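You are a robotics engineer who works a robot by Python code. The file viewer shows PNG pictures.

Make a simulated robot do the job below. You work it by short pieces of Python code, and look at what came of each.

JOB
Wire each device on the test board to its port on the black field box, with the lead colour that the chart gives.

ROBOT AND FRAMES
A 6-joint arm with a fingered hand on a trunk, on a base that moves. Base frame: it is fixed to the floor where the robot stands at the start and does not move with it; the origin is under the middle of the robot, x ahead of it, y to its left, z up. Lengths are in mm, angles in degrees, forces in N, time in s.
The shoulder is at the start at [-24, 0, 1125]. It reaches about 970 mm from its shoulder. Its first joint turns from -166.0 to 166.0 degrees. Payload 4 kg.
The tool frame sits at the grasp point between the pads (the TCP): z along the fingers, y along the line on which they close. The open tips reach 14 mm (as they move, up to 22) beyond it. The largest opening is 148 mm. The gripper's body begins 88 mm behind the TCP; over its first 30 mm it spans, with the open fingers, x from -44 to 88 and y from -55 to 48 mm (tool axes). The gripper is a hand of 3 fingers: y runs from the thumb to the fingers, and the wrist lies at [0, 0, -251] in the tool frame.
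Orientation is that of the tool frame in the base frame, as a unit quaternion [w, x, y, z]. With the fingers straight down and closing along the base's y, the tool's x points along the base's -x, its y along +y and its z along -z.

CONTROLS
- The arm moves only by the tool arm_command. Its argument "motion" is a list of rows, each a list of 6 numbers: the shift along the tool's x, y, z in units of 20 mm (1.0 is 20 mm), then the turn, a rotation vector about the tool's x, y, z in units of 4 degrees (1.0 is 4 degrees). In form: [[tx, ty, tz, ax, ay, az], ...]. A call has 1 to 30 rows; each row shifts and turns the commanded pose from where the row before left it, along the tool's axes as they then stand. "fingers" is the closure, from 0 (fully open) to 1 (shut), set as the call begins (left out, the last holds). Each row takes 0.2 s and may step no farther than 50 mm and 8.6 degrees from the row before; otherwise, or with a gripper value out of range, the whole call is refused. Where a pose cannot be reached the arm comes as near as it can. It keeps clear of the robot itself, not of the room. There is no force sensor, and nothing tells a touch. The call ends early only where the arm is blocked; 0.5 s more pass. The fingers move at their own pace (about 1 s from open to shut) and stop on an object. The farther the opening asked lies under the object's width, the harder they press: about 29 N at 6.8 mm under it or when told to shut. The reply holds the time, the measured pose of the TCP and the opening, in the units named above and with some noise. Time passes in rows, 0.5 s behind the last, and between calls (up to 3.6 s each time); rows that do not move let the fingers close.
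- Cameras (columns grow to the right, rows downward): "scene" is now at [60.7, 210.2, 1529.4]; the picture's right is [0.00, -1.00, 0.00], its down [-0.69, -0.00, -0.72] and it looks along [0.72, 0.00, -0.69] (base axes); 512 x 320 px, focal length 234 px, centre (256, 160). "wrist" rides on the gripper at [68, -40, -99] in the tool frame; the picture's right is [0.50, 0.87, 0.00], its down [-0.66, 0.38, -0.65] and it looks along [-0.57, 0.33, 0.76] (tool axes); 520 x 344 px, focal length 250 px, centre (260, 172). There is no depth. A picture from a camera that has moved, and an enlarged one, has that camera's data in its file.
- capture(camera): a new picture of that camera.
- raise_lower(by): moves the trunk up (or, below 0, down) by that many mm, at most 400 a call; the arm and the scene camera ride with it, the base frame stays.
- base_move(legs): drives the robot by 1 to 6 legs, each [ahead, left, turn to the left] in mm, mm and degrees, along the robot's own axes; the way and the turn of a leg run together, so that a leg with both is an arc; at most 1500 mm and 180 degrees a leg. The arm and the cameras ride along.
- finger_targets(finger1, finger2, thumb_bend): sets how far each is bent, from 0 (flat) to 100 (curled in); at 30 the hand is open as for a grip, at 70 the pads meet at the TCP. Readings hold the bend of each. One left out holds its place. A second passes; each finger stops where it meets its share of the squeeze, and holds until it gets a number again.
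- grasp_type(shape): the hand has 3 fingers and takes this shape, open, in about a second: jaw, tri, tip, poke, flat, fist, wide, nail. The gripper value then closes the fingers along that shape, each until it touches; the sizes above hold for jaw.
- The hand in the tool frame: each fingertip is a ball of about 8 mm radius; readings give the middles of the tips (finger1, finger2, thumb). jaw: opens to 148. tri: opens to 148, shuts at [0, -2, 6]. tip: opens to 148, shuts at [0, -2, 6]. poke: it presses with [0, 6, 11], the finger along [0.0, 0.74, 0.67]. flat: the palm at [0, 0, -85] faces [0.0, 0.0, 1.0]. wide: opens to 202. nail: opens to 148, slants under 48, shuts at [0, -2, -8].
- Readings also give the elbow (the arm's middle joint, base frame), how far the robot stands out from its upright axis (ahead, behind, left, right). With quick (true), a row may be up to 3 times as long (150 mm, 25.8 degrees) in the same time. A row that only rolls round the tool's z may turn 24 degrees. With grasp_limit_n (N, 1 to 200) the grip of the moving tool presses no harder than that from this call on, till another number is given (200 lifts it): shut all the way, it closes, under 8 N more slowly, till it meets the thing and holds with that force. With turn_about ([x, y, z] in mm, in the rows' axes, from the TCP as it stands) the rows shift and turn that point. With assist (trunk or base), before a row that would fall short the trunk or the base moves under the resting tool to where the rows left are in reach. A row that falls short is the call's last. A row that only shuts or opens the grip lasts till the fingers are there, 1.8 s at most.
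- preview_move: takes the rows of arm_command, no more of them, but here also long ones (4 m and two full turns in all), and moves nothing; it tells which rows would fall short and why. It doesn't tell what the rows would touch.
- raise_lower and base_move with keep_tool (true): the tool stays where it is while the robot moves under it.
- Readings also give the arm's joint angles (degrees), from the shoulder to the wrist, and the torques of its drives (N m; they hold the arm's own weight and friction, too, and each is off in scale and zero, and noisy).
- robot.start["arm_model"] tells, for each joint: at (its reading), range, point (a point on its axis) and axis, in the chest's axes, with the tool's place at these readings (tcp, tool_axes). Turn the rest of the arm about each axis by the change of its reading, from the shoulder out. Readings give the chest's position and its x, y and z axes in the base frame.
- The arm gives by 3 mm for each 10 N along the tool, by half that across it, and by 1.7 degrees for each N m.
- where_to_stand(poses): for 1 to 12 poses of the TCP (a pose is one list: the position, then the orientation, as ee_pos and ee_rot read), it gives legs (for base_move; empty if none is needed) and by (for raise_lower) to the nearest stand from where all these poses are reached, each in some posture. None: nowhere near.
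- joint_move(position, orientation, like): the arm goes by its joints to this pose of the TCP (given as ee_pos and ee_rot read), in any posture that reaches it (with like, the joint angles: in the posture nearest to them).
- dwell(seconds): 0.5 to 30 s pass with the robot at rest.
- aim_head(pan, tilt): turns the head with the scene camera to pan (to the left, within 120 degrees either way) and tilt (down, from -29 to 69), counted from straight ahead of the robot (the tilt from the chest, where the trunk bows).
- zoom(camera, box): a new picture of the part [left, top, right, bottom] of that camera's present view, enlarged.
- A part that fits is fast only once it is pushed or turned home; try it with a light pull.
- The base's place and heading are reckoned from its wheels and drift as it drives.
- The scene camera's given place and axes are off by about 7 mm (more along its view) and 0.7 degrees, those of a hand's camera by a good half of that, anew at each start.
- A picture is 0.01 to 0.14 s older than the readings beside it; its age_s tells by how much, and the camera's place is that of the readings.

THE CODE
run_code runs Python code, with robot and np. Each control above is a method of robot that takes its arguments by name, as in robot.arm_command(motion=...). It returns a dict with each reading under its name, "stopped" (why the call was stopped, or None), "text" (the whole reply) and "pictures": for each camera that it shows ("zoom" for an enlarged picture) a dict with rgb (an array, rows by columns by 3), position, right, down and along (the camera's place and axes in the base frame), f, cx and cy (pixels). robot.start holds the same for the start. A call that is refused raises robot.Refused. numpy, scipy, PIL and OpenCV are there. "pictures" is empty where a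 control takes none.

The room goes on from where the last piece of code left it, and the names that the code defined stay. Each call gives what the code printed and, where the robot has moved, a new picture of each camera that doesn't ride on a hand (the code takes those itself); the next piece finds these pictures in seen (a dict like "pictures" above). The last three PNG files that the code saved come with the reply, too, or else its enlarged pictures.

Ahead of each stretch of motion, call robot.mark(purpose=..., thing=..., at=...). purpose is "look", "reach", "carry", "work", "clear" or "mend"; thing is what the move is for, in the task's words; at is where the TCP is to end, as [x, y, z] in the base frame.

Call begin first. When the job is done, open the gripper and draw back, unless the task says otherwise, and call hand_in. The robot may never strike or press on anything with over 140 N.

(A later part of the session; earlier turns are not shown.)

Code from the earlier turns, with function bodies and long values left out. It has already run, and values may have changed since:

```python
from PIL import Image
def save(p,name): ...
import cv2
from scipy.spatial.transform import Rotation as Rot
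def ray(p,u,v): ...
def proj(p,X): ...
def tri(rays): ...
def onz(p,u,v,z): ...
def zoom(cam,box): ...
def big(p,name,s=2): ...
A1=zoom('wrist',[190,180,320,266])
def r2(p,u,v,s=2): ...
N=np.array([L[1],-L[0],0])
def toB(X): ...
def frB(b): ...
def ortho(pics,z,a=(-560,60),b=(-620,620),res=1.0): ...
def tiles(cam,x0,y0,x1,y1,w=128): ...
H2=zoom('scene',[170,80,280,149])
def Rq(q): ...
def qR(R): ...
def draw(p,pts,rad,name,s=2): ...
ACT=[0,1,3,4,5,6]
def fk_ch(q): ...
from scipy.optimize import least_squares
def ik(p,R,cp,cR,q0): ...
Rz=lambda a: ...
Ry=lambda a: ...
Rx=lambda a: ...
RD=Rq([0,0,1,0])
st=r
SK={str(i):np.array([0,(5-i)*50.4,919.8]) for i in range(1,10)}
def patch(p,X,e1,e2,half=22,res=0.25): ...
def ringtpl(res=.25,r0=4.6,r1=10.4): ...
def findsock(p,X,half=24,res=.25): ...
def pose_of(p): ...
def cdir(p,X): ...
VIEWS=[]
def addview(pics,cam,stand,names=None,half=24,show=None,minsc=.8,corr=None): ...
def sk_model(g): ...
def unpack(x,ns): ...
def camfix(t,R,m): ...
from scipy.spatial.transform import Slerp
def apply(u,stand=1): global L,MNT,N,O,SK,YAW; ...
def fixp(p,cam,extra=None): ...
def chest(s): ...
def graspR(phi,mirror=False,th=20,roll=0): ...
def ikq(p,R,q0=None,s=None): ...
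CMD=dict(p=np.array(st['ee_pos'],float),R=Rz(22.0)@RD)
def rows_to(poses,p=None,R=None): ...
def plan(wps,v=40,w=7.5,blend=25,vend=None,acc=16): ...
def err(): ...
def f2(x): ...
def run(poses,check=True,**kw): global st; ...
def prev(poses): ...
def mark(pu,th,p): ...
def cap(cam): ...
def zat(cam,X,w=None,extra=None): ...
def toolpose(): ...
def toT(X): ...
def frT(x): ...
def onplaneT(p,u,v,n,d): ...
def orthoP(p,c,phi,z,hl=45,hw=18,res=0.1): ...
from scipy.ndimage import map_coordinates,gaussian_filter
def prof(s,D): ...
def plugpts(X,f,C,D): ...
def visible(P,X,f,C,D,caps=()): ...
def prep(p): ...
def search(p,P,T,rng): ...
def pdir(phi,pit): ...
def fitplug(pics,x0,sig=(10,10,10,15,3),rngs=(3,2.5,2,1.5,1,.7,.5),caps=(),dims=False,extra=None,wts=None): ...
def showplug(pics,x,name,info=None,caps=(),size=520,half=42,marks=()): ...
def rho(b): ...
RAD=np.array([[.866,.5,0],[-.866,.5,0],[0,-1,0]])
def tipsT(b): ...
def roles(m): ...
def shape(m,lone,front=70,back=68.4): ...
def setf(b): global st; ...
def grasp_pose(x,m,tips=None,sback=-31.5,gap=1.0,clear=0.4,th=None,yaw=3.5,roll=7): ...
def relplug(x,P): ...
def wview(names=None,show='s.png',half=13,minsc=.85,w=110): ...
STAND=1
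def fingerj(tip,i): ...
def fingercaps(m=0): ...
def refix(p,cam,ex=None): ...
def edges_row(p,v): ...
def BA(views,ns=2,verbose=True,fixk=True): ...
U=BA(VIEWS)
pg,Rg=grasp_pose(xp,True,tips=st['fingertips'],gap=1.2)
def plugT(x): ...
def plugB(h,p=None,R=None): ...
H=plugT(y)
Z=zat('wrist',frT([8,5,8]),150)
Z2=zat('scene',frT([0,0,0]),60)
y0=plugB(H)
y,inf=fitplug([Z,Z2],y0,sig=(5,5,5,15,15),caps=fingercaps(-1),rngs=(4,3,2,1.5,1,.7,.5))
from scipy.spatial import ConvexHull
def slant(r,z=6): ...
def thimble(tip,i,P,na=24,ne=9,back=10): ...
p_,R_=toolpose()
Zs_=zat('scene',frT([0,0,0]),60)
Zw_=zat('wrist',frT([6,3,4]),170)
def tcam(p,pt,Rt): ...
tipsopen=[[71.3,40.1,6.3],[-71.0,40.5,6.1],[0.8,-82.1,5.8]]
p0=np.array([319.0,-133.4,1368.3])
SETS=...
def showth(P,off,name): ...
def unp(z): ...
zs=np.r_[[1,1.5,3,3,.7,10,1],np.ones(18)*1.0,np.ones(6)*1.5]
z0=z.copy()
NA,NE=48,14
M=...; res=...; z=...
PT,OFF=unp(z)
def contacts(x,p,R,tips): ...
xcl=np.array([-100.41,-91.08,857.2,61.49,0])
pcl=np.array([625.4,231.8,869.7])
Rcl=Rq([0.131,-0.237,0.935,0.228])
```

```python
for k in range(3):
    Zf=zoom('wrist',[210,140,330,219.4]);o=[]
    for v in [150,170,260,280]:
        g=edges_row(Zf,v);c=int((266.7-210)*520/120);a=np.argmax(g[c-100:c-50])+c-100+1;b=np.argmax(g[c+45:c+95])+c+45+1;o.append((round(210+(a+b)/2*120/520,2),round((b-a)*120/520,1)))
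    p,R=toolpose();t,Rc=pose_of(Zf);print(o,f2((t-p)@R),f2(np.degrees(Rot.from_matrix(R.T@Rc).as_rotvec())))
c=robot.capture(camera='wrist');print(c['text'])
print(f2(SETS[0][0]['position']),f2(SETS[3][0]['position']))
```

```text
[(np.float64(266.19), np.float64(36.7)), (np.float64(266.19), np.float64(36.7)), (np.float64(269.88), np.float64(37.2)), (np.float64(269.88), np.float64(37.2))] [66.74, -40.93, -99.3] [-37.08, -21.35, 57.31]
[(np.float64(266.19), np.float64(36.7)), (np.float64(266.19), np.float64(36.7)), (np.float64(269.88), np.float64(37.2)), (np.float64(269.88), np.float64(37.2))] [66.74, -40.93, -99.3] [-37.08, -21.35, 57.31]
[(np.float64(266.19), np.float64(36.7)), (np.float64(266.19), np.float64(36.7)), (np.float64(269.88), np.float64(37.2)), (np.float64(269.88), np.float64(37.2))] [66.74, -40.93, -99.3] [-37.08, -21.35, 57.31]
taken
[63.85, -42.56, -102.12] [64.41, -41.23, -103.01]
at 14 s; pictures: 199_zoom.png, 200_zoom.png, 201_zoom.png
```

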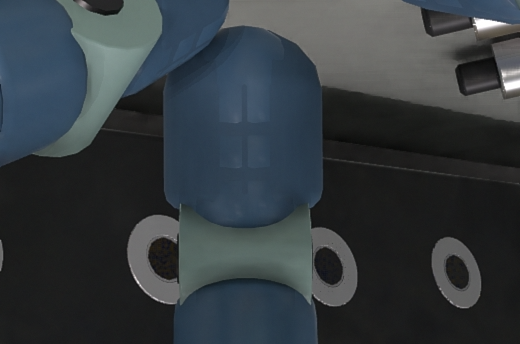

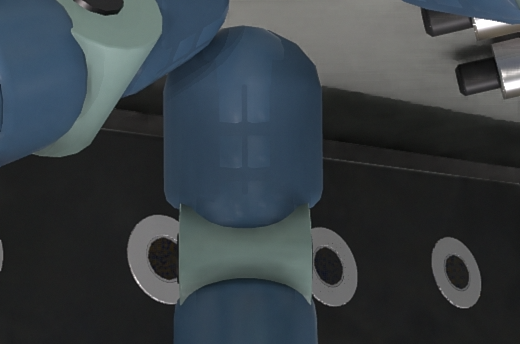

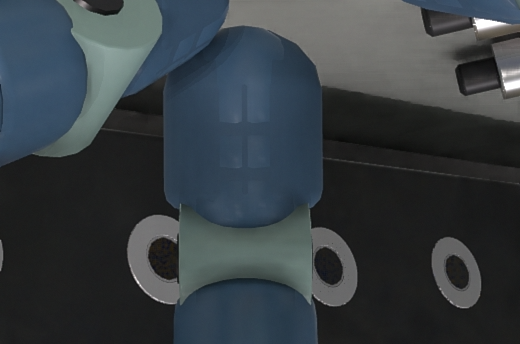

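```python
TC=np.array([67.7,-40.1,-99.5]);al=np.array([-.5662,.3274,.7564]);al/=np.linalg.norm(al);ri=np.array([.5005,.8657,0]);ri-=al*(ri@al);ri/=np.linalg.norm(ri);RC=np.stack([ri,np.cross(al,ri),al],1)
def tool_from(praw):
    t,Rc=pose_of(praw);R=Rc@RC.T;return t-R@TC,R
_tp={}
def toolpose():
    if _tp.get('t')!=st['t']: _tp.update(t=st['t'],v=tool_from(robot.capture(camera='wrist')['pictures']['wrist']))
    return _tp['v']
def err():
    p,R=toolpose();return toB(p)-toB(CMD['p']),np.degrees(Rot.from_matrix(R@CMD['R'].T).as_rotvec())@Rz(YAW)
print(err(),toB(st['ee_pos'])-toB(CMD['p']),tool_from(A1)[0])
p_,R_=toolpose();pA,RA=tool_from(A1)
SETS=[(tcam(Zw_,p_,R_),st['fingertips'],0,[0,1,2]),(tcam(Zs_,p_,R_),st['fingertips'],0,[0,1,2]),
      (tcam(fixp(H2,'scene',U['v'][2]),pA,RA),tipsopen,1,[0,1,2]),(tcam(fixp(A1,'wrist'),pA,RA),tipsopen,1,[1])]
z[7:]=0
for rng in (3,2.5,2,1.5,1,.8,.6):
    P,off=unp(z);M=[]
    for io,(p,tips,g,ii) in enumerate(SETS):
        for i in ii:
            V3=thimble(tips[i]+off[io][i],i,P,NA,NE);uv=proj(p,V3);hv=ConvexHull(uv).vertices
            T=V3[np.roll(hv,-1)]-V3[np.roll(hv,1)];keep=hv>=NA;hv=hv[keep];T=T[keep]/np.linalg.norm(T[keep],axis=1,keepdims=True)
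            e,n,sc,ok,w=search(p,V3[hv],T,rng)
            c=uv.mean(0);sg=np.sign(((e-c)*n).sum(1))[:,None];im=np.asarray(p['rgb']).astype(float)
            col=lambda Z:np.stack([map_coordinates(im[...,k],[Z[:,1]-.5,Z[:,0]-.5],order=1,mode='nearest') for k in range(3)],1)
            ci=col(e-sg*n*sc[:,None]*.7);co=col(e+sg*n*sc[:,None]*.7)
            ok&=(ci[:,2]>1.25*ci[:,0])&(co[:,2]<1.15*co[:,0])&(co[:,1]<1.12*co[:,0])
            M.append((io,i,hv[ok],e[ok],n[ok],sc[ok]))
    z=least_squares(res,z,loss='cauchy').x
PT,OFF=unp(z);print(f2(PT),OFF.round(1).tolist());TIPS=np.array(st['fingertips'])+OFF[0];print(TIPS)
pc,Rc_=tool_from(Z['raw']) 
Zw4=zat('wrist',frB([-112,-108,857]),130);Zs4=zat('scene',frB([-108,-105,857]))
xp,inf=fitplug([Zw4,Zs4],xcl,sig=(10,10,10,15,1),caps=fingercaps(-1));print(f2(xp),inf['inl'],inf['n']);showplug([Zw4,Zs4],xp,'p.png',caps=fingercaps(-1))
print('as commanded before',contacts(np.r_[xp[:4],0],pg,Rg,TIPS))
```

```text
(array([ 1. , -0.5,  0.2]), array([-0.1, -0. , -0.2])) [-0.1  0.   0.2] [ 319.4 -132.8 1369. ]
[10.16, 2.14, 0.51, 8.09, 2.03, -4.65, 10.3] [[[0.0, -1.0, 0.6], [-0.6, -0.4, 0.1], [-1.4, -1.0, -0.7]], [[0.2, -0.4, 1.3], [-0.4, 0.2, 0.8], [-1.3, -0.5, -0.1]], [[-1.3, 0.7, 0.2], [-1.3, 0.3, 0.5], [-1.7, 0.8, 0.3]], [[0.1, 0.1, 0.0], [0.1, -0.3, 0.3], [-0.4, 0.2, 0.1]]]
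[[ 21.4  11.2   8.8]
 [ -8.1   3.2   6.6]
 [ -0.5 -12.8   6. ]]
[-100.07, -91.11, 856.49, 61.92, 0.6] 163 187
as commanded before [{'table': -3.4, 'gap': 1.2, 's': -23.9, 'ang': -1}, {'table': 7.7, 'gap': -2.2, 's': -14.8, 'ang': 44}, {'table': -3.0, 'gap': -2.3, 's': -33.0, 'ang': 0}]
at 14 s; pictures: p.png
```

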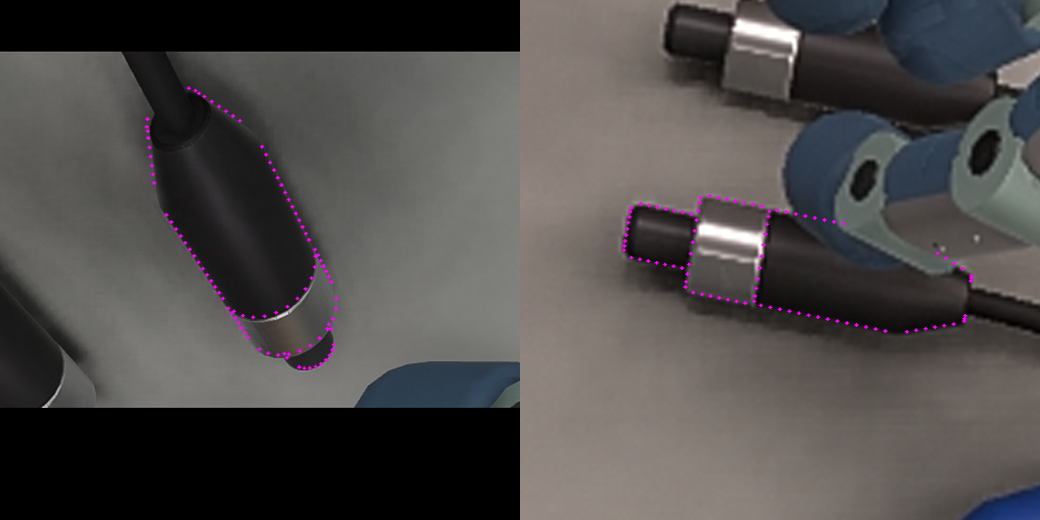

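```python
ob=wview(show=None);print(list(ob))
wi=[i for i,v in enumerate(VIEWS) if v['cam']=='wrist'];print(wi)
cit={0:None,4:None,5:[67.5,-40.1,-99.9],6:[68.21,-40.62,-99.86],7:[66.74,-40.93,-99.3]}
ee={0:[319.0,-133.4,1368.3],4:[409.2,101.3,1368.5],5:[606.0,208.0,949.3],7:st['ee_pos']}
for i in wi:
    v=VIEWS[i];R=v['R']@RC.T;v['t_cam']=v['t'].copy()
    v['t_ee']=(np.array(ee[i]) if i in ee else v['t']-R@cit[i])+R@TC;print(i,f2(v['t_ee']-v['t_cam']))
VS=np.array([.6,.6,.6,.05,.05,.05])
for w in (0,1,.5):
    for i in wi: VIEWS[i]['t']=w*VIEWS[i]['t_ee']+(1-w)*VIEWS[i]['t_cam']
    print('w',w);u=BA(VIEWS);print(np.round(u['v'][wi],2).tolist())
```

```text
['2', '3', '4', '5', '7', '9', 'STOP']
[0, 4, 5, 6, 7]
0 [-0.35, -0.57, -0.7]
4 [0.55, 0.32, -2.31]
5 [-0.05, -0.24, -0.8]
6 [0.22, 0.78, 0.06]
7 [-1.26, 0.1, -0.03]
w 0
wrist [-2.67, 3.4, -1.29, 0.25, -0.37, 0.15] +- [0.35, 1.69, 1.44, 0.06, 0.09, 0.08]
scene [3.96, -4.03, -0.92, 0.02, -0.54, -0.03] +- [0.99, 1.82, 1.18, 0.05, 0.1, 0.07]
b [[21.63, 1.38, -0.27], [20.69, 4.76, -0.01]] +- [[1.28, 1.44, 0.12], [1.04, 1.14, 0.11]]
z 903.98 1.77 rms [0.03, 0.02, 0.02, 0.08, 0.03, 0.02] cost 16 last [0.46, 0.13, -0.88, 0.04, 0.01, -0.01]
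[[-0.43, 0.19, -0.41, -0.05, -0.06, -0.03], [0.0, -0.39, 1.37, 0.02, 0.0, 0.03], [-0.06, -0.04, 0.35, 0.02, -0.02, -0.02], [-0.18, 0.14, -0.07, -0.04, 0.09, 0.04], [0.46, 0.13, -0.88, 0.04, 0.01, -0.01]]
w 1
wrist [-2.69, 3.42, -2.99, 0.25, -0.4, 0.18] +- [0.35, 1.35, 1.46, 0.06, 0.09, 0.08]
scene [4.71, -3.86, -1.6, 0.01, -0.51, -0.01] +- [0.91, 1.63, 1.11, 0.05, 0.09, 0.07]
b [[20.38, 0.61, -0.31], [19.61, 3.94, -0.04]] +- [[1.17, 1.41, 0.12], [0.97, 1.14, 0.11]]
z 904.15 1.5 rms [0.03, 0.02, 0.02, 0.09, 0.03, 0.02] cost 14 last [-0.36, 0.22, -0.13, 0.04, -0.01, -0.02]
[[-0.24, 0.22, -0.02, -0.04, -0.07, -0.02], [0.21, -0.15, -0.0, 0.02, 0.02, 0.03], [0.24, 0.17, 0.58, 0.01, -0.02, -0.02], [-0.15, -0.4, -0.44, -0.03, 0.09, 0.04], [-0.36, 0.22, -0.13, 0.04, -0.01, -0.02]]
w 0.5
wrist [-2.68, 3.75, -2.15, 0.25, -0.38, 0.16] +- [0.35, 1.49, 1.44, 0.06, 0.09, 0.08]
scene [4.26, -4.24, -1.4, 0.02, -0.53, -0.02] +- [0.94, 1.7, 1.12, 0.05, 0.09, 0.07]
b [[21.2, 1.11, -0.28], [20.28, 4.44, -0.02]] +- [[1.2, 1.41, 0.12], [0.98, 1.13, 0.11]]
z 904.41 1.6 rms [0.03, 0.02, 0.02, 0.09, 0.03, 0.02] cost 14 last [0.05, 0.19, -0.46, 0.04, 0.0, -0.01]
[[-0.35, 0.22, -0.29, -0.05, -0.06, -0.02], [0.09, -0.3, 0.52, 0.02, 0.01, 0.03], [0.11, 0.08, 0.45, 0.02, -0.02, -0.02], [-0.16, -0.1, -0.21, -0.03, 0.09, 0.04], [0.05, 0.19, -0.46, 0.04, 0.0, -0.01]]
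at 14 s; pictures: 218_zoom.png, 219_zoom.png, 220_zoom.png
```

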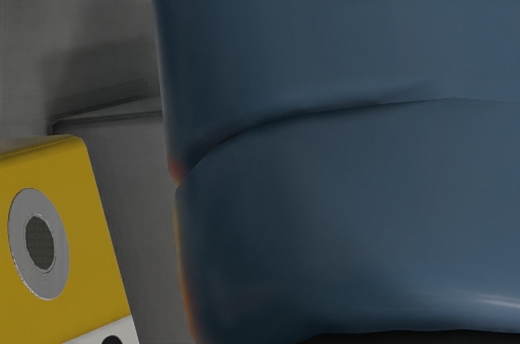

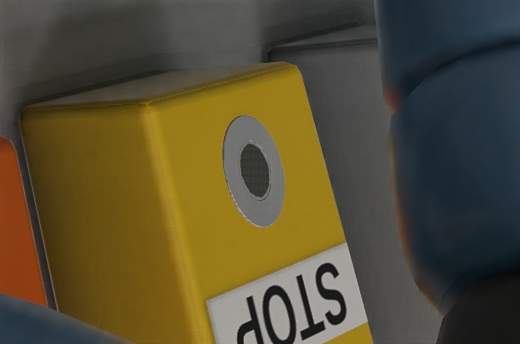

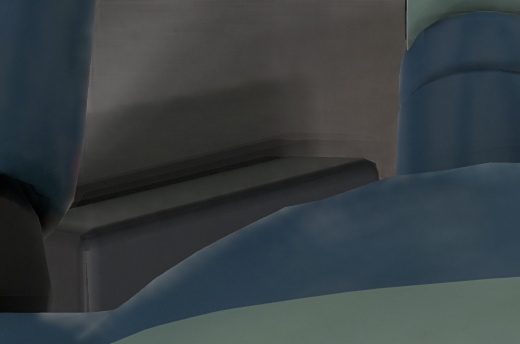

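```python
VS=np.array([.5,.5,.5,.05,.05,.05])
for i in wi: VIEWS[i]['t']=.6*VIEWS[i]['t_ee']+.4*VIEWS[i]['t_cam']
U=BA(VIEWS);apply(U)
def toolpose():
    if _tp.get('t')!=st['t']:
        p,R=tool_from(robot.capture(camera='wrist')['pictures']['wrist']);_tp.update(t=st['t'],v=(.6*np.array(st['ee_pos'])+.4*p,R))
    return _tp['v']
_tp.clear()
def zoom(cam,box):
    p=dict(robot.zoom(camera=cam,box=[float(b) for b in box])['pictures']['zoom'])
    if cam=='wrist': t,R=toolpose();p['position']=t+R@TC
    return p
def cap(cam,ex=None):
    p=dict(robot.capture(camera=cam)['pictures'][cam])
    if cam=='wrist': t,R=toolpose();p['position']=t+R@TC
    return fixp(p,cam,ex)
def zat(cam,X,w=None,extra=None):
    p=cap(cam,extra);u,v=proj(p,X);W,H=(512,320) if cam=='scene' else (520,344);w=w or W/6;h=w*H/W
    x0=min(max(u-w/2,0),W-w);y0=min(max(v-h/2,0),H-h)
    return fixp(zoom(cam,[x0,y0,x0+w,y0+h]),cam,extra)
def fitfingers(name=None):
    p=tcam(fixp(zoom('wrist',[180,60,400,205.5]),'wrist'),*toolpose());t0=np.array(st['fingertips'],float);tp=t0.copy();im=np.asarray(p['rgb']).astype(float)
    col=lambda Z:np.stack([map_coordinates(im[...,k],[Z[:,1]-.5,Z[:,0]-.5],order=1,mode='nearest') for k in range(3)],1)
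    for i in range(3):
        for rng in (3,2,1.2,.7):
            V3=thimble(tp[i],i,PT,48,14);uv=proj(p,V3);hv=ConvexHull(uv).vertices;T=V3[np.roll(hv,-1)]-V3[np.roll(hv,1)];keep=hv>=48;hv=hv[keep];T=T[keep]/np.linalg.norm(T[keep],axis=1,keepdims=True)
            e,n,sc,ok,w=search(p,V3[hv],T,rng);sg=np.sign(((e-uv.mean(0))*n).sum(1))[:,None];ci=col(e-sg*n*sc[:,None]*.7);co=col(e+sg*n*sc[:,None]*.7)
            ok&=(ci[:,2]>1.25*ci[:,0])&(co[:,2]<1.15*co[:,0])
            tp[i]=least_squares(lambda y:np.r_[((proj(p,thimble(y,i,PT,48,14)[hv[ok]])-e[ok])*n[ok]).sum(1)/sc[ok]/max(.25,rng/4),(y-t0[i])/.7],tp[i],loss='cauchy').x
    return tp
TIPS=fitfingers();print(TIPS,np.array(st['fingertips']))
Zw4=zat('wrist',frB([-112,-108,857]),130,U['v'][-1]);Zs4=zat('scene',frB([-108,-105,857]))
xp,inf=fitplug([Zw4,Zs4],xcl,sig=(10,10,10,15,.3),caps=fingercaps(-1));print(f2(xp),inf['inl'],inf['n']);showplug([Zw4,Zs4],xp,'p.png',caps=fingercaps(-1),size=300)
def cont(x,p,R,tip,i):
    Q=relplug(x,p+thimble(np.array(tip),i,PT,90,30,back=14)@R.T);d=np.hypot(Q[:,1],Q[:,2])-7.65;w=np.exp(-(d-d.min())/.1);q=(Q*w[:,None]).sum(0)/w.sum()
    return Q[:,2].min()+7.7,d.min(),q[0],np.degrees(np.arctan2(q[2],abs(q[1]))),Q[:,0].max()
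def solve_grasp(m,tips,th=30,sback=-32,gap=0,clear=0,verbose=True):
    i,j,k=roles(m);sg=1 if m else -1;x=np.array([0,0,0,0,0.]);tips=np.array(tips,float)
    def mk(y):
        t=tips.copy();t[i]=RAD[i]*y[5]+[0,0,6.8]+LAT[i];return frB(y[:3]),graspR(y[3],m,th,y[4]),t
    LAT=np.zeros((3,3))
    def f(y):
        p,R,t=mk(y);c=[cont(x,p,R,t[n],n) for n in range(3)]
        return [c[k][0]-clear,c[k][1]-gap,c[k][2]-sback,c[j][1]-gap,c[i][0]-clear-.3,c[i][1]]
    y=least_squares(f,[-27,-sg*11,12,sg*7,-sg*7,26],diff_step=.03,x_scale=1).x;p,R,t=mk(y)
    if verbose:
        print('y',f2(y),'lone/front/back (table,gap,s,ang,front)',[np.round(cont(x,p,R,t[n],n),1).tolist() for n in (i,j,k)])
        print('front finger joints',[relplug(x,p+R@J).round().tolist() for J in fingerj(t[j],j)],'H',f2((frB(x[:3])-p)@R),f2(pdir(0,0)@R))
    return y
for th in (26,30): YM=solve_grasp(True,TIPS,th)
```

```text
wrist [-2.7, 3.92, -2.4, 0.25, -0.37, 0.16] +- [0.36, 1.29, 1.36, 0.06, 0.09, 0.08]
scene [4.37, -4.38, -1.55, 0.02, -0.54, -0.03] +- [0.85, 1.56, 1.01, 0.05, 0.09, 0.07]
b [[21.1, 1.12, -0.28], [20.2, 4.38, -0.01]] +- [[1.08, 1.36, 0.11], [0.89, 1.08, 0.11]]
z 904.6 1.41 rms [0.03, 0.02, 0.02, 0.09, 0.03, 0.03] cost 14 last [-0.02, 0.2, -0.32, 0.04, -0.0, -0.01]
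[[ 21.4  11.5   8.2]
 [ -8.3   3.3   6. ]
 [ -1.3 -12.3   6.7]] [[ 21.4  12.2   8.2]
 [ -7.5   3.6   6.5]
 [  0.9 -11.8   6.7]]
[-100.83, -91.07, 857.87, 61.29, -0.01] 186 187
y [-25.57, -7.15, 13.24, 5.45, -8.76, 23.65] lone/front/back (table,gap,s,ang,front) [[0.3, -0.0, -25.4, 12.3, -14.3], [10.2, -0.0, -13.6, 46.6, -1.4], [0.0, -0.0, -32.0, 9.2, -22.0]]
front finger joints [[-35.0, -12.0, 108.0], [-4.0, -21.0, 65.0], [-10.0, -15.0, 31.0], [-16.0, -12.0, 12.0]] H [-3.27, 18.97, 22.58] [-0.53, 0.72, 0.45]
y [-26.97, -6.6, 13.52, 8.97, -9.98, 23.23] lone/front/back (table,gap,s,ang,front) [[0.3, -0.0, -27.9, 12.1, -16.8], [11.4, -0.0, -14.7, 52.6, -3.0], [-0.0, 0.0, -32.0, 9.5, -21.9]]
front finger joints [[-43.0, -11.0, 108.0], [-8.0, -18.0, 67.0], [-12.0, -13.0, 33.0], [-17.0, -11.0, 13.0]] H [-4.75, 17.47, 25.02] [-0.55, 0.65, 0.52]
at 14 s; pictures: p.png
```

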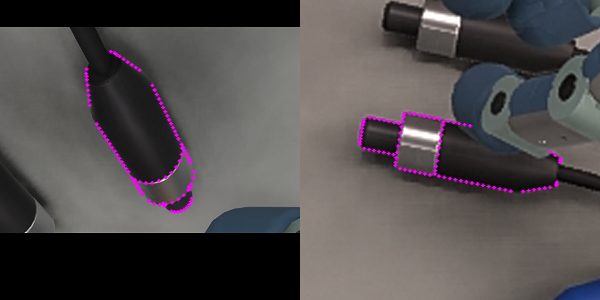

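```python
TH=33
YM=solve_grasp(True,TIPS,TH,sback=-31.5,clear=-1.0)
def grasp_pose(x,m,gap=1.0,dz=0,Y=None,th=None):
    y=Y if Y is not None else (YM if m else YN);sg=1 if m else -1
    return frB(x[:3])+Rz(YAW+x[3])@np.array([y[0],y[1]-sg*gap,y[2]+dz]),graspR(x[3]+y[3],m,th or TH,y[4])
ZP=857.85;xp[2]=ZP;xp[4]=0
pg,Rg=grasp_pose(xp,True);print(toB(pg),ikq(pg,Rg,st['joint angles']))
print([np.round(cont(xp,pg,Rg,t,i),1).tolist() for i,t in enumerate(TIPS)],[relplug(xp,pg+Rg@J).round().tolist() for J in fingerj(TIPS[2],2)],relplug(xp,pg+Rg@TC))
```

```text
y [-27.08, -6.7, 12.72, 8.08, -10.72, 23.58] lone/front/back (table,gap,s,ang,front) [[-0.7, 0.0, -27.3, 8.7, -16.2], [11.3, 0.0, -15.0, 52.0, -3.8], [-1.0, -0.0, -31.5, 6.2, -21.5]]
front finger joints [[-48.0, -11.0, 106.0], [-11.0, -18.0, 67.0], [-13.0, -13.0, 33.0], [-17.0, -11.0, 13.0]] H [-3.92, 17.08, 25.16] [-0.53, 0.64, 0.56]
[-107.1 -118.5  870.6] (array([  22.3,   43.5,    0. ,   93.4,   59. ,   43.4, -171.6]), np.float64(3.139461169299313e-13))
[[-2.4, -0.8, -27.0, 3.1, -16.1], [11.3, 0.6, -15.0, 49.5, -3.8], [-1.0, 1.0, -31.5, 5.9, -21.5]] [[-100.0, -26.0, 72.0], [-78.0, -37.0, 25.0], [-49.0, -25.0, 10.0], [-30.0, -17.0, 3.0]] [-144.2   22.6   50.8]
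at 14 s; pictures: none, as the robot has not moved
```

```python
TH=32;YM=solve_grasp(True,TIPS,TH,sback=-31.5,clear=-1.0,verbose=False);YM[3]-=.7;print(f2(YM))
pg,Rg=grasp_pose(xp,True);print(toB(pg),ikq(pg,Rg,st['joint angles']))
mark('mend','black lead, first plug',pg)
setf([57,None,None])
ps=plan([(pg+[0,0,20],Rg),(pg,Rg)],v=18,blend=8,acc=6);prev(ps);run(ps);print(st['fingertips'],st['joint torques'])
Z=zat('wrist',frT([8,5,8]),150);Z2=zat('scene',frT([0,0,0]),60)
y,inf=fitplug([Z],xp,sig=(3,3,3,3,1),caps=fingercaps(-1),rngs=(2,1.5,1,.7,.5));print(f2(y),inf['inl'],inf['n']);showplug([Z,Z2],y,'p.png',caps=fingercaps(-1))
tp=fitfingers();print(tp);print([np.round(cont(y,*toolpose(),t,i),1).tolist() for i,t in enumerate(tp)])
```

```text
[-26.72, -6.82, 12.67, 6.46, -10.43, 23.68]
[-106.8 -118.3  870.5] (array([  21.8,   42.9,    0. ,   94.2,   58.8,   41.7, -169.7]), np.float64(2.0677366486310608e-13))
bend [56.0, 70.0, 68.0] tips [[28.5, 17.1, 6.5], [-7.5, 3.6, 6.5], [0.9, -11.8, 6.7]] 
every row is in reach
fingertips at the last pose, as now bent (base frame): [[593.0, 234.0, 859.0], [629.0, 239.0, 870.0], [633.0, 224.0, 861.0]]
t 16.0 rows 5 at [-106.21, -118.74, 870.9] err [0.73, -0.37, 0.82] [-0.29, -0.2, -0.26] q [22, 43, 94, 59, 41, -170]
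[[28.5, 17.1, 6.5], [-7.5, 3.6, 6.5], [0.9, -11.8, 6.7]] [1.07, -20.68, -0.87, -5.73, 0.34, 0.13, 0.03]
[-101.21, -90.8, 857.96, 61.42, -0.08] 87 91
[[ 28.7  17.1   6.1]
 [ -8.5   3.6   6.4]
 [ -1.3 -12.3   6.7]]
[[-0.9, 7.2, -27.1, 5.1, -16.4], [11.6, 2.1, -14.4, 46.0, -3.1], [-0.2, 2.3, -31.8, 7.6, -21.9]]
at 16 s; pictures: scene, p.png
```

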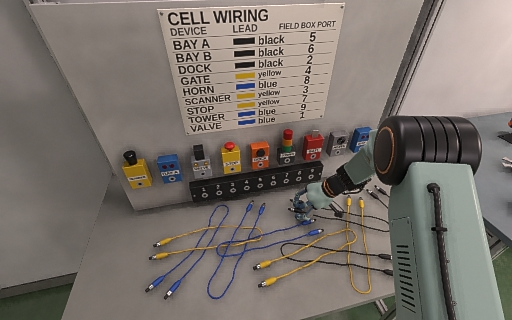

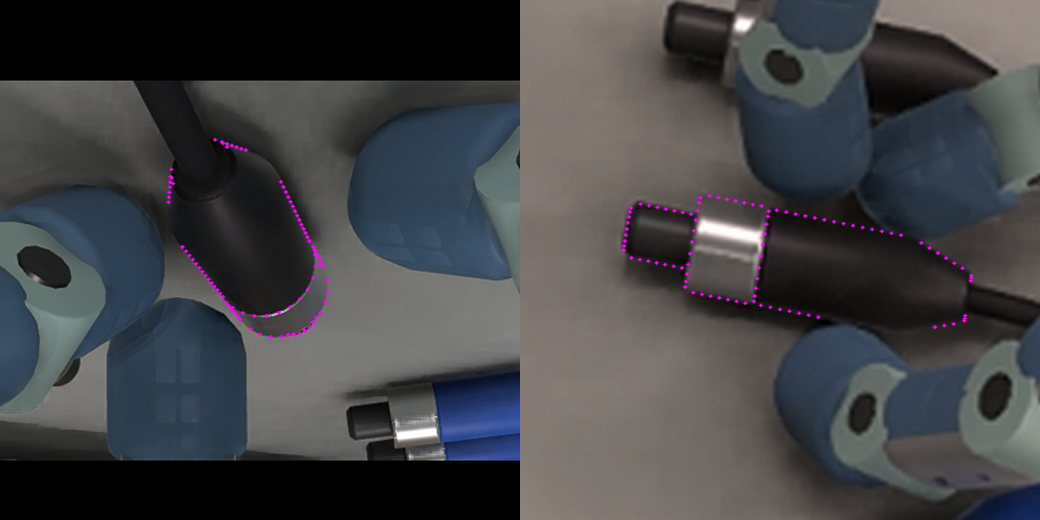

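```python
setf([65,None,None]);print(st['joint torques'],err())
Z=zat('wrist',frT([8,5,8]),150);Z2=zat('scene',frT([0,0,0]),60)
y,inf=fitplug([Z,Z2],y,sig=(3,3,3,8,3),caps=fingercaps(-1.5),rngs=(3,2,1.5,1,.7,.5));print(f2(y),inf['inl'],inf['n']);showplug([Z,Z2],y,'p.png',caps=fingercaps(-1.5))
tp=fitfingers();print(tp);print([np.round(cont(y,*toolpose(),t,i),1).tolist() for i,t in enumerate(tp)])
```

```text
bend [60.0, 70.0, 68.0] tips [[21.7, 12.6, 7.8], [-7.5, 3.6, 6.5], [0.9, -11.8, 6.7]] 
[1.15, -21.19, -0.93, -6.09, 0.32, 0.14, 0.04] (array([ 0.5, -0.2,  0.8]), array([-0.3, -0.2, -0.3]))
[-100.81, -91.03, 858.1, 61.52, 0.03] 139 143
[[ 21.7  13.1   7.6]
 [ -8.5   3.6   6.4]
 [ -1.2 -12.3   6.7]]
[[-1.0, 0.1, -25.4, 7.8, -14.4], [11.5, 1.5, -14.3, 47.4, -3.0], [-0.4, 1.4, -31.8, 7.5, -21.9]]
at 17 s; pictures: scene, p.png
```

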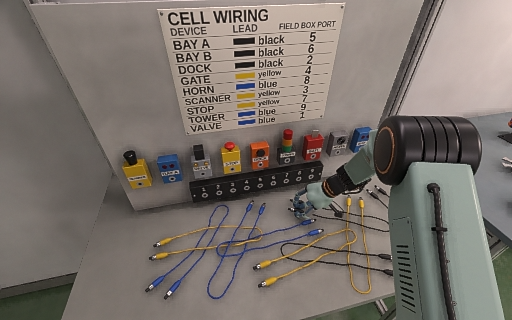

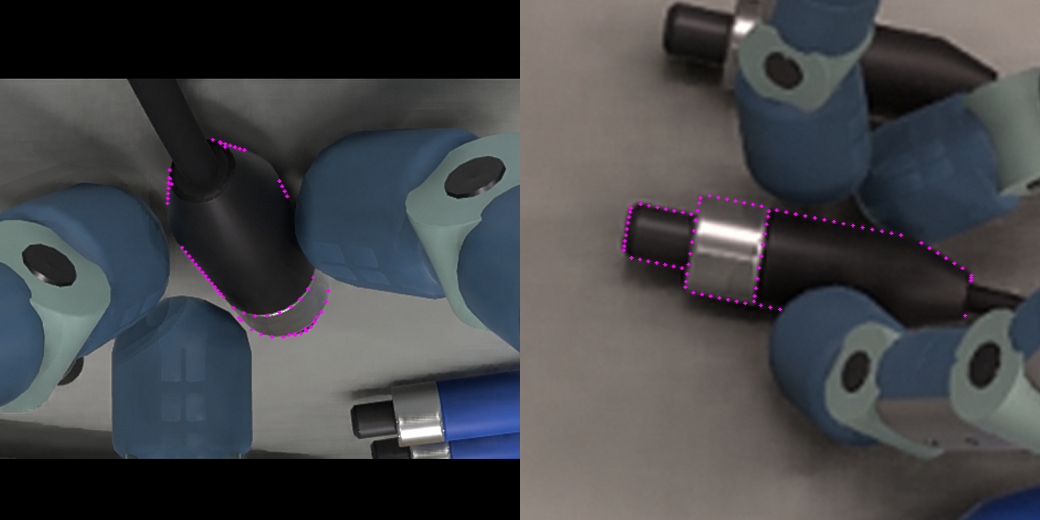

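```python
def inhand(y,name='p.png',sig=(3,3,3,8,3),scene=True,rngs=(3,2,1.5,1,.7,.5),size=420):
    pics=[zat('wrist',frB(y[:3])-14*pdir(*y[3:5]),150)]+([zat('scene',frB(y[:3])-14*pdir(*y[3:5]),60)] if scene else [])
    cp=fingercaps(-1.5);y,inf=fitplug(pics,y,sig=sig,caps=cp,rngs=rngs);showplug(pics,y,name,caps=cp,size=size)
    tp=fitfingers();print('plug',f2(y),inf['inl'],inf['n'],'tips',f2(tp));print('contacts',[np.round(cont(y,*toolpose(),t,i),1).tolist() for i,t in enumerate(tp)]);return y
setf([66,None,71]);print(st['joint torques'],err(),st['width'])
y=inhand(y)
```

```text
bend [62.0, 69.0, 72.0] tips [[18.6, 11.7, 9.3], [-7.7, 5.5, 7.0], [0.3, -4.6, 3.2]] 
[0.76, -20.48, -0.94, -5.91, 0.15, 0.37, 0.12] (array([ 0.7, -0.5,  1. ]), array([-0.3, -0.2, -0.3])) 9.3
plug [-97.82, -90.79, 858.23, 60.52, -0.09] 110 113 tips [[17.98, 11.6, 9.21], [-8.5, 5.64, 6.64], [-0.87, -4.74, 3.06]]
contacts [[-1.3, -2.0, -25.8, 7.8, -14.7], [12.1, -0.1, -14.4, 56.5, -3.2], [5.2, -3.6, -30.9, 33.8, -20.5]]
at 18 s; pictures: scene, p.png
```

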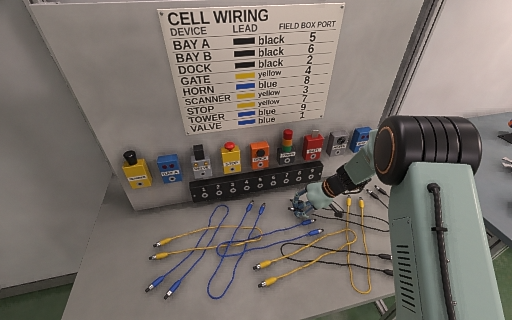

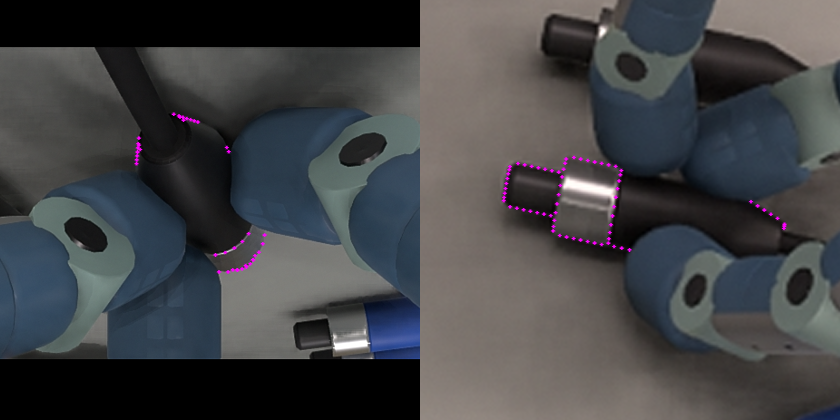

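```python
q=relplug(y,frT(st['fingertips']));print(q,np.hypot(q[:,1],q[:,2]))
H=plugT(y)
mark('carry','black lead, first plug',pg+[0,0,22])
run(plan([(pg+[0,0,22],Rg)],v=10,acc=6));print(st['fingertips'],st['bend'],st['joint torques'])
y=inhand(plugB(H),sig=(4,4,4,10,10),rngs=(4,3,2,1.5,1,.7,.5));q=relplug(y,frT(st['fingertips']));print(q,np.hypot(q[:,1],q[:,2]))
```

```text
[[-25.3  14.2   1.9]
 [-17.   -9.2  12.6]
 [-29.9  -9.6   8.8]] [14.3 15.7 13.1]
t 19.4 rows 4 at [-106.34, -118.25, 891.9] err [0.58, -0.32, -0.29] [-0.17, -0.16, -0.37] q [22, 40, 95, 57, 42, -167]
[[18.0, 11.9, 9.1], [-7.7, 5.5, 7.0], [-0.6, -2.9, 3.3]] [61.0, 69.0, 72.0] [1.08, -21.72, -1.0, -6.41, 0.25, 0.4, 0.11]
plug [-98.06, -90.73, 878.87, 60.19, -0.28] 114 114 tips [[18.36, 11.71, 9.2], [-8.16, 5.44, 6.83], [-0.98, -4.45, 3.16]]
contacts [[-1.4, -1.9, -25.8, 7.3, -14.7], [11.7, -0.3, -14.5, 55.5, -3.3], [5.2, -3.4, -30.4, 33.4, -20.0]]
[[-24.9  13.7   2.3]
 [-16.8  -9.5  12.6]
 [-28.1  -9.4   9.7]] [13.9 15.8 13.5]
at 19 s; pictures: scene, p.png
```

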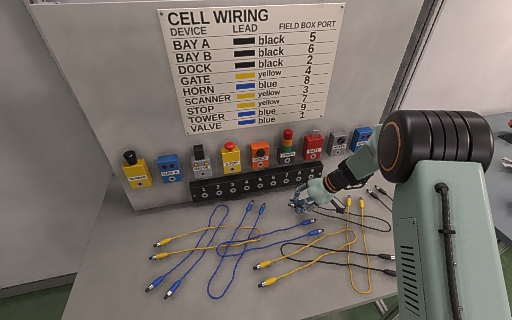

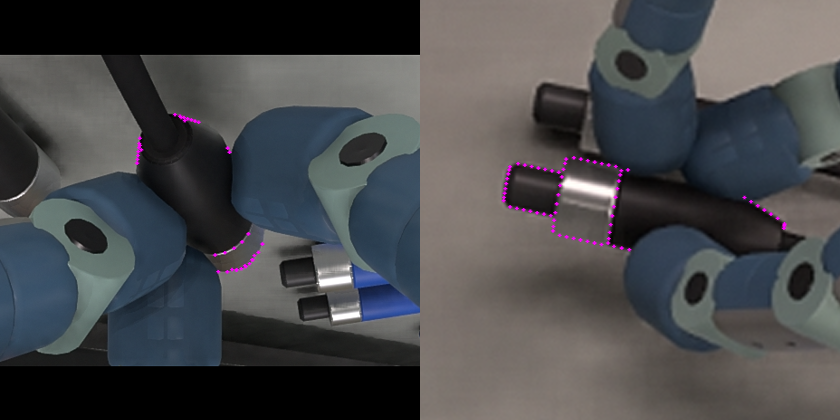

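```python
H=plugT(y)
def rot_to(a,b):
    v=np.cross(a,b);s=np.linalg.norm(v);return Rot.from_rotvec(v/s*np.arctan2(s,a@b)).as_matrix() if s>1e-9 else np.eye(3)
def sock_pose(k,H,a,roll=0,db=0,dz=0,R0=None):
    R0=CMD['R'] if R0 is None else R0;f=(R0@H[1])@Rz(YAW);R=Rz(-np.degrees(np.arctan2(f[1],f[0])))@R0;R=rot_to(R@H[1],N)@R;R=Rot.from_rotvec(N*np.radians(roll)).as_matrix()@R
    return frB(SK[k]+[a,db,dz])-R@H[0],R
def chk(ps):
    q=np.array(st['joint angles']);Q=[]
    for p,R in ps: q,e=ikq(p,R,q);Q.append(np.r_[q[ACT],e])
    Q=np.array(Q);print('q min',Q.min(0).round().astype(int).tolist(),'max',Q.max(0).round().astype(int).tolist())
pt,Rt=sock_pose('BAYB',H,-45)
pm,_=sock_pose('BAYB',H,-105,db=-5,dz=-10)
Rm=Slerp([0,1],Rot.from_matrix([CMD['R'],Rt]))([.2,.95]).as_matrix()
ps=plan([(frB([-135,-160,950]),Rm[0]),(pm,Rm[1]),(pt,Rt)],v=32,blend=45);chk(ps);prev(ps)
mark('carry','black lead to BAY B',pt)
run(ps);print(st['fingertips'],st['bend'])
W=cap('wrist');big(W,'w.png')
```

```text
q min [23, 30, 76, 36, 34, -166, 0] max [41, 39, 102, 58, 42, -101, 0]
every row is in reach
fingertips at the last pose, as now bent (base frame): [[758.0, -4.0, 1011.0], [775.0, -23.0, 1021.0], [763.0, -27.0, 1018.0]]
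t 22.6 rows 14 at [-72.92, -406.56, 1020.3] err [0.55, 0.12, -0.96] [0.07, -0.15, 0.06] q [38, 38, 76, 36, 34, -102]
[[18.0, 11.9, 9.1], [-7.7, 5.5, 7.0], [-0.6, -2.9, 3.3]] [61.0, 68.0, 72.0]
at 23 s; pictures: scene, w.png
```

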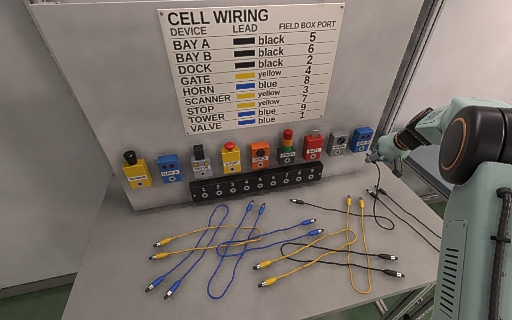

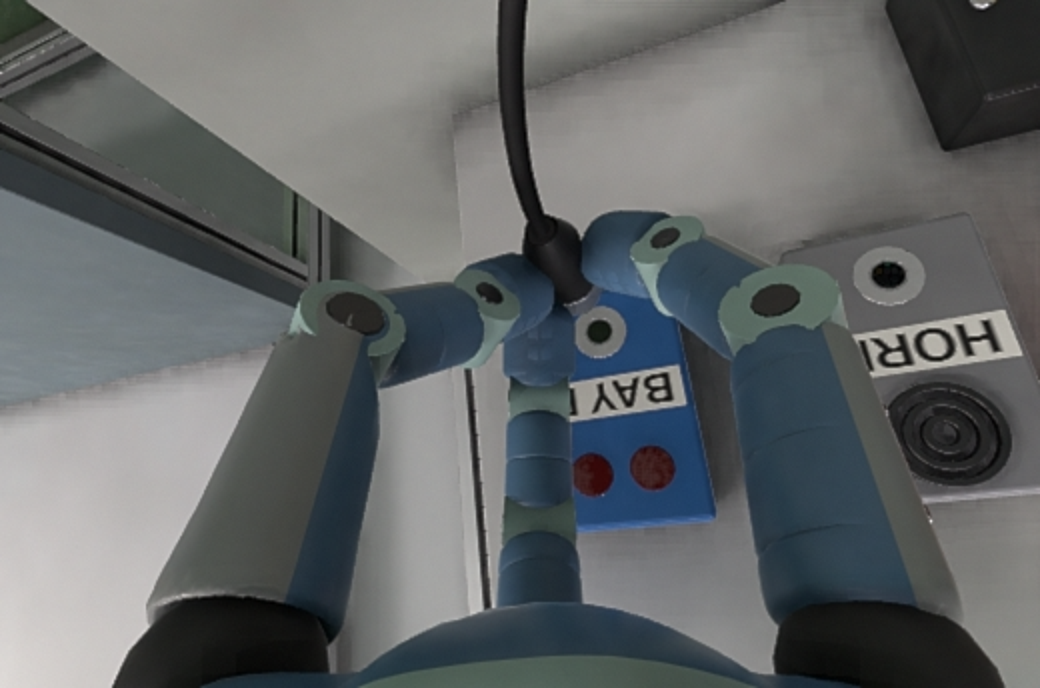

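```python
def sview(names=None,show=None):
    S=cap('scene');pics=[];ks=[]
    for k in (names or SK):
        u,v=proj(S,frB(SK[k]))
        if 5<u<507 and 5<v<315: pics.append(zat('scene',frB(SK[k]))['raw']);ks.append(k)
    ob=addview(pics,'scene',STAND,names=ks,half=13,show=show,minsc=.92,corr=lambda p:fixp(p,'scene'))
    if not ob: VIEWS.pop()
    return ob
def register(v):
    ks=list(v['ob']);P=frB(np.array([SK[k] for k in ks]));ob=np.array([v['ob'][k] for k in ks])
    def f(e,det=False):
        t,R=camfix(v['t'],v['R'],MNT[v['cam']]+e);c=(P-t)@R;r=((c[:,:2]/c[:,2:]-ob)*c[:,2:]).ravel()
        return r if det else np.r_[r/.08,e/np.array([.8,.8,.8,.07,.07,.07])]
    e=least_squares(f,np.zeros(6),loss='soft_l1').x;return e,np.abs(f(e,True)).max()
ob=wview(names=['BAYB','HORN']);print(list(ob));ob=sview();print(list(ob))
U=BA(VIEWS);apply(U)
exw,r1=register(VIEWS[-2]);exs,r2_=register(VIEWS[-1]);print(f2(exw),r1,f2(exs),r2_)
y0=plugB(H);Xc=frB(y0[:3])-14*N
Z=zat('wrist',Xc,130,exw);Z2=zat('scene',Xc,60,exs);cp=fingercaps(-1.5)
y1,inf=fitplug([Z],y0,sig=(1,1,1,3,3),caps=cp,rngs=(2,1.5,1,.7,.5));print(f2(y0),f2(y1),inf['inl'],inf['n'],f2(inf['sd']))
y,inf=fitplug([Z,Z2],y0,sig=(3,3,3,5,5),caps=cp,rngs=(2,1.5,1,.7,.5));print(f2(y),inf['inl'],inf['n'],f2(inf['sd']),SK['BAYB']);showplug([Z,Z2],y,'p.png',caps=cp,half=55,marks=[frB(SK['BAYB'])])
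```

```text
['BAYB']
['1', '2', '3', '4', '5', '6', '7', '8', '9', 'SCANNER', 'BAYA', 'VALVE', 'STOP', 'DOCK', 'TOWER', 'GATE', 'HORN', 'BAYB']
wrist [-2.68, 3.91, -3.01, 0.26, -0.4, 0.18] +- [0.34, 1.33, 0.86, 0.05, 0.08, 0.06]
scene [4.44, -4.54, -1.85, 0.01, -0.5, -0.01] +- [0.78, 1.51, 0.84, 0.05, 0.07, 0.06]
b [[20.8, 0.66, -0.32], [19.83, 3.89, -0.04]] +- [[0.96, 1.1, 0.09], [0.65, 0.63, 0.09]]
z 904.81 1.37 rms [0.02, 0.09, 0.03, 0.02, 0.0, 0.03] cost 16 last [-0.06, 0.05, -0.02, 0.01, 0.01, 0.01]
[0.13, 0.03, -0.02, -0.0, 0.0, 0.0] 0.001275684875936603 [-0.09, 0.1, -0.01, 0.01, 0.01, 0.01] 0.07626289992976279
[-43.91, -399.36, 1007.72, 0.09, 0.15] [-43.46, -399.72, 1007.26, -0.93, 0.64] 43 45 [0.73, 0.18, 0.28, 0.26, 0.35]
[-44.11, -399.84, 1007.4, -1.39, 0.13] 88 91 [0.11, 0.1, 0.1, 0.14, 0.13] [  -0.1 -400.  1008.8]
at 23 s; pictures: s.png, p.png
```

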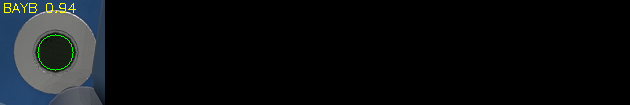

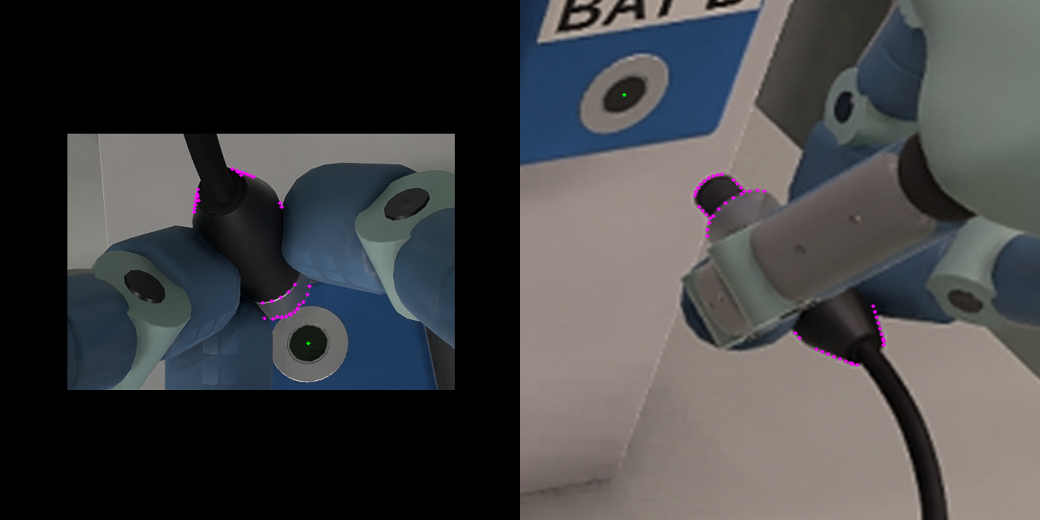

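```python
def goal(y,k,a,db=0,dz=0,rot=1.):
    """commanded pose that takes the measured plug y to ring-front a before socket k"""
    Q=rot_to(pdir(*y[3:5]),N);Q=Rot.from_rotvec(Rot.from_matrix(Q).as_rotvec()*rot).as_matrix();X=frB(y[:3]);Xt=frB(SK[k]+[a,db,dz])
    return Xt+Q@(CMD['p']-X),Q@CMD['R']
def moved(y,p0,R0,p1,R1):
    return plugB(((frB(y[:3])-p0)@R0,pdir(*y[3:5])@R0),p1,R1)
def measure(k,y0,name='p.png',scene=True,sig=(1.5,1.5,1.5,3,3),rngs=(2,1.5,1,.7,.5),skip=(),half=50,size=460):
    n=len(VIEWS);names=[q for q in SK if q not in USED and q not in skip];exw=exs=None
    ow=wview(names=names,show=None)
    if ow: exw,r=register(VIEWS[-1])
    os_=sview([q for q in names if q!=k]) if scene else {}
    if os_: exs,r=register(VIEWS[-1])
    NEW.extend(VIEWS[n:]);del VIEWS[n:]
    Xc=frB(y0[:3])-12*N;pics=[zat('wrist',Xc,130,exw)]+([zat('scene',Xc,60,exs)] if scene else []);cp=fingercaps(-1.5)
    y,inf=fitplug(pics,y0,sig=sig,caps=cp+bodycaps(),rngs=rngs);showplug(pics,y,name,caps=cp+bodycaps(),half=half,size=size,marks=[frB(SK[k])])
    print('seen',list(ow),len(os_),'exw',f2(exw) if ow else None,'| plug-socket',f2(y[:3]-SK[k]),'ang',f2(y[3:]),'nose',f2(toB(frB(y[:3])+11*pdir(*y[3:5]))-SK[k]),'pts',[int(m[3].sum()) for m in inf['M']],'inl',inf['inl'],inf['n'],'sd',f2(inf['sd']))
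    return y
def bodycaps():
    return [(frT([0,0,-125]),frT([0,0,-260]),44),(frT([45,-26,-112]),frT([72,-42,-110]),8),(frT([76,-45,-106]),frT([78,-46,-110]),22)]
USED=set();NEW=[]
p0,R0=CMD['p'],CMD['R'];pt,Rt=goal(y,'BAYB',-14)
mark('carry','black lead to BAY B',pt)
run(plan([(pt,Rt)],v=14,acc=6))
y=measure('BAYB',moved(y,p0,R0,pt,Rt),skip=['BAYB']);print(st['joint torques'])
```

```text
t 23.8 rows 4 at [-42.75, -408.42, 1023.5] err [0.59, -0.79, 0.62] [0.17, -0.07, -0.15] q [36, 42, 67, 32, 38, -97]
seen ['HORN'] 17 exw [0.16, 0.41, -0.04, -0.01, 0.0, 0.01] | plug-socket [-13.59, -0.94, 1.94] ang [0.06, 0.28] nose [-2.59, -0.93, 1.99] pts [32, 46] inl 82 83 sd [0.09, 0.07, 0.07, 0.11, 0.11]
[1.66, -23.75, -1.06, -8.12, 0.3, -0.41, 0.04]
at 24 s; pictures: scene, p.png
```

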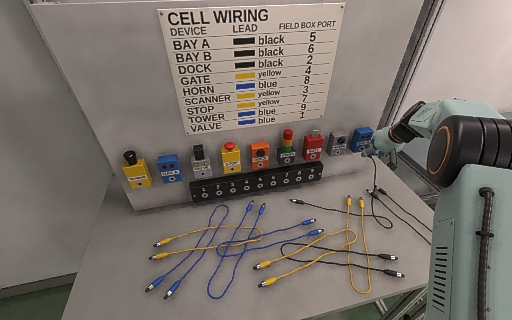

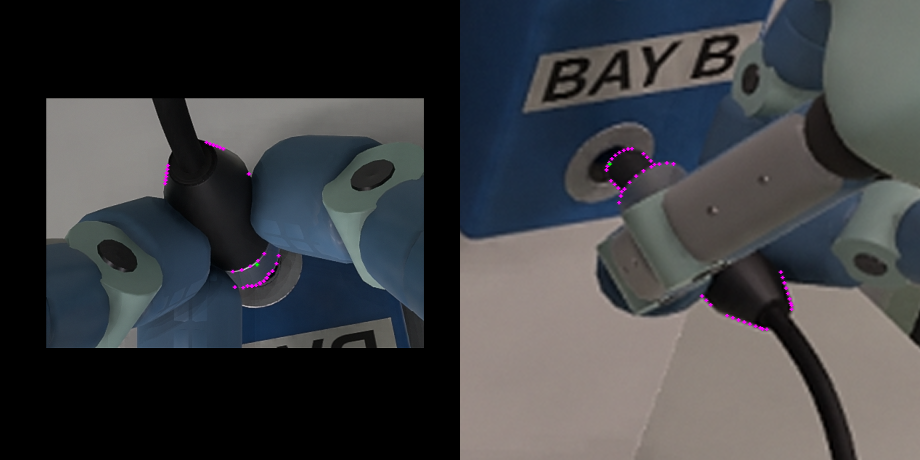

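```python
p0,R0=CMD['p'],CMD['R'];p1,Rt=goal(y,'BAYB',-12.3,rot=0);pt,Rt=goal(y,'BAYB',-5,rot=0)
mark('work','black lead into BAY B',pt)
run([(p1,Rt),(p1+.2*(pt-p1),Rt),(p1+.6*(pt-p1),Rt),(pt,Rt)])
y=measure('BAYB',moved(y,p0,R0,pt,Rt),skip=['BAYB'],sig=(3,2,2,4,4),rngs=(3,2,1.5,1,.7,.5));print(st['joint torques'],st['fingertips'])
```

```text
t 25.1 rows 4 at [-34.33, -405.45, 1021.7] err [0.19, 0.25, 0.3] [0.15, -0.18, -0.17] q [36, 43, 65, 31, 38, -96]
seen ['HORN'] 17 exw [-0.59, 0.22, 0.53, -0.01, -0.02, 0.0] | plug-socket [-1.23, -2.06, -2.43] ang [-7.88, -7.76] nose [9.57, -3.55, -3.92] pts [18, 34] inl 52 57 sd [0.19, 0.19, 0.15, 0.16, 0.18]
[1.93, -24.33, -0.95, -8.09, 0.31, -0.42, 0.04] [[11.3, 5.1, 6.1], [-8.9, 5.1, 7.7], [-0.3, -6.2, 4.6]]
at 26 s; pictures: scene, p.png
```

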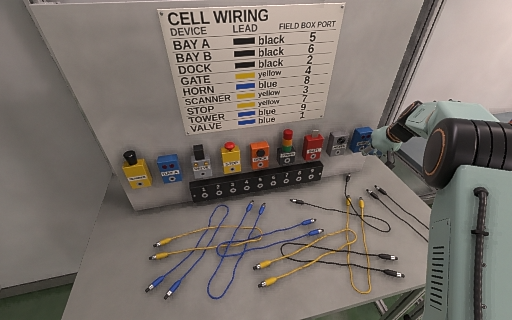

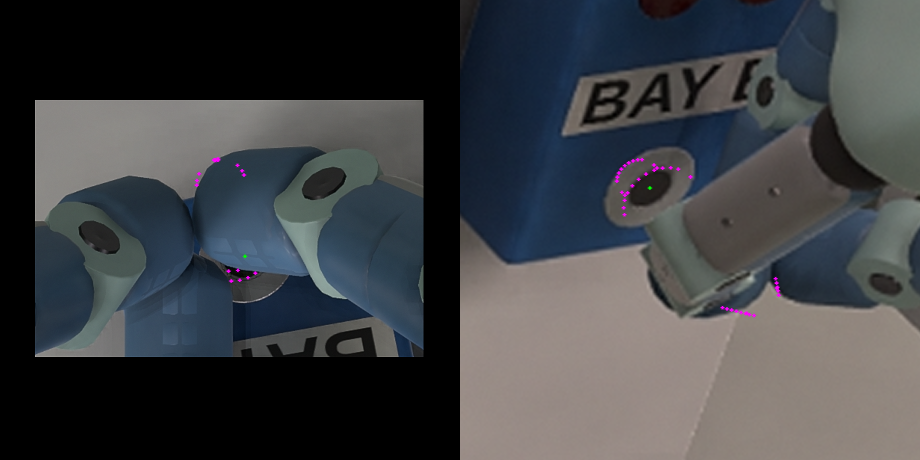

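```python
def tablemap(name='map.png',a=(-450,20),b=(-580,440),res=0.8,z=None,w=86):
    S=cap('scene');z=z or 854;C=proj(S,frB(np.array([[i,j,z] for i in a for j in b])));x0,y0=np.maximum(C.min(0),0);x1,y1=np.minimum(C.max(0),[512,320])
    x1=max(x1,min(x0+w,512));x0=min(x0,x1-w);y1=max(y1,min(y0+w*.625,320));y0=min(y0,y1-w*.625)
    T=[fixp(p,'scene') for p in tiles('scene',x0,y0,x1,y1,w=w)];Image.fromarray(ortho(T,z,a=a,b=b,res=res)).save(name)
tablemap(a=(-380,30),b=(-560,-60),res=.5)
big(zat('scene',frB([-60,-350,900]),130),'c.png')
print(st['text'])
```

```text
t: 25.1
ee_pos: [798.6, -9.4, 1021.7]
ee_rot: [0.257, 0.221, 0.931, 0.135]
width: 1.0
shape: fingers
bend: [68.0, 68.0, 71.0]
fingertips: [[11.3, 5.1, 6.1], [-8.9, 5.1, 7.7], [-0.3, -6.2, 4.6]]
joint angles: [35.8, 43.4, 0.0, 65.0, 31.4, 38.5, -95.9]
joint torques: [1.93, -24.33, -0.95, -8.09, 0.31, -0.42, 0.04]
elbow: [347.1, 41.6, 1339.7]
joints allow a turn about the tool's z of: [260.0, -70.0]
trunk travel left (down, up): [-275.0, 42.0]
robot x, y, heading: [64.2, 104.8, 22.0]
stands out: [667.0, 278.0, 353.0, 427.0]
chest position: [13.3, 86.5, 1129.5]
chest axes: [[0.9195, 0.3701, -0.1322], [-0.3734, 0.9277, 0.0], [0.1226, 0.0494, 0.9912]]
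head pan, tilt: [-13.9, 39.0]
at 26 s; pictures: map.png, c.png
```

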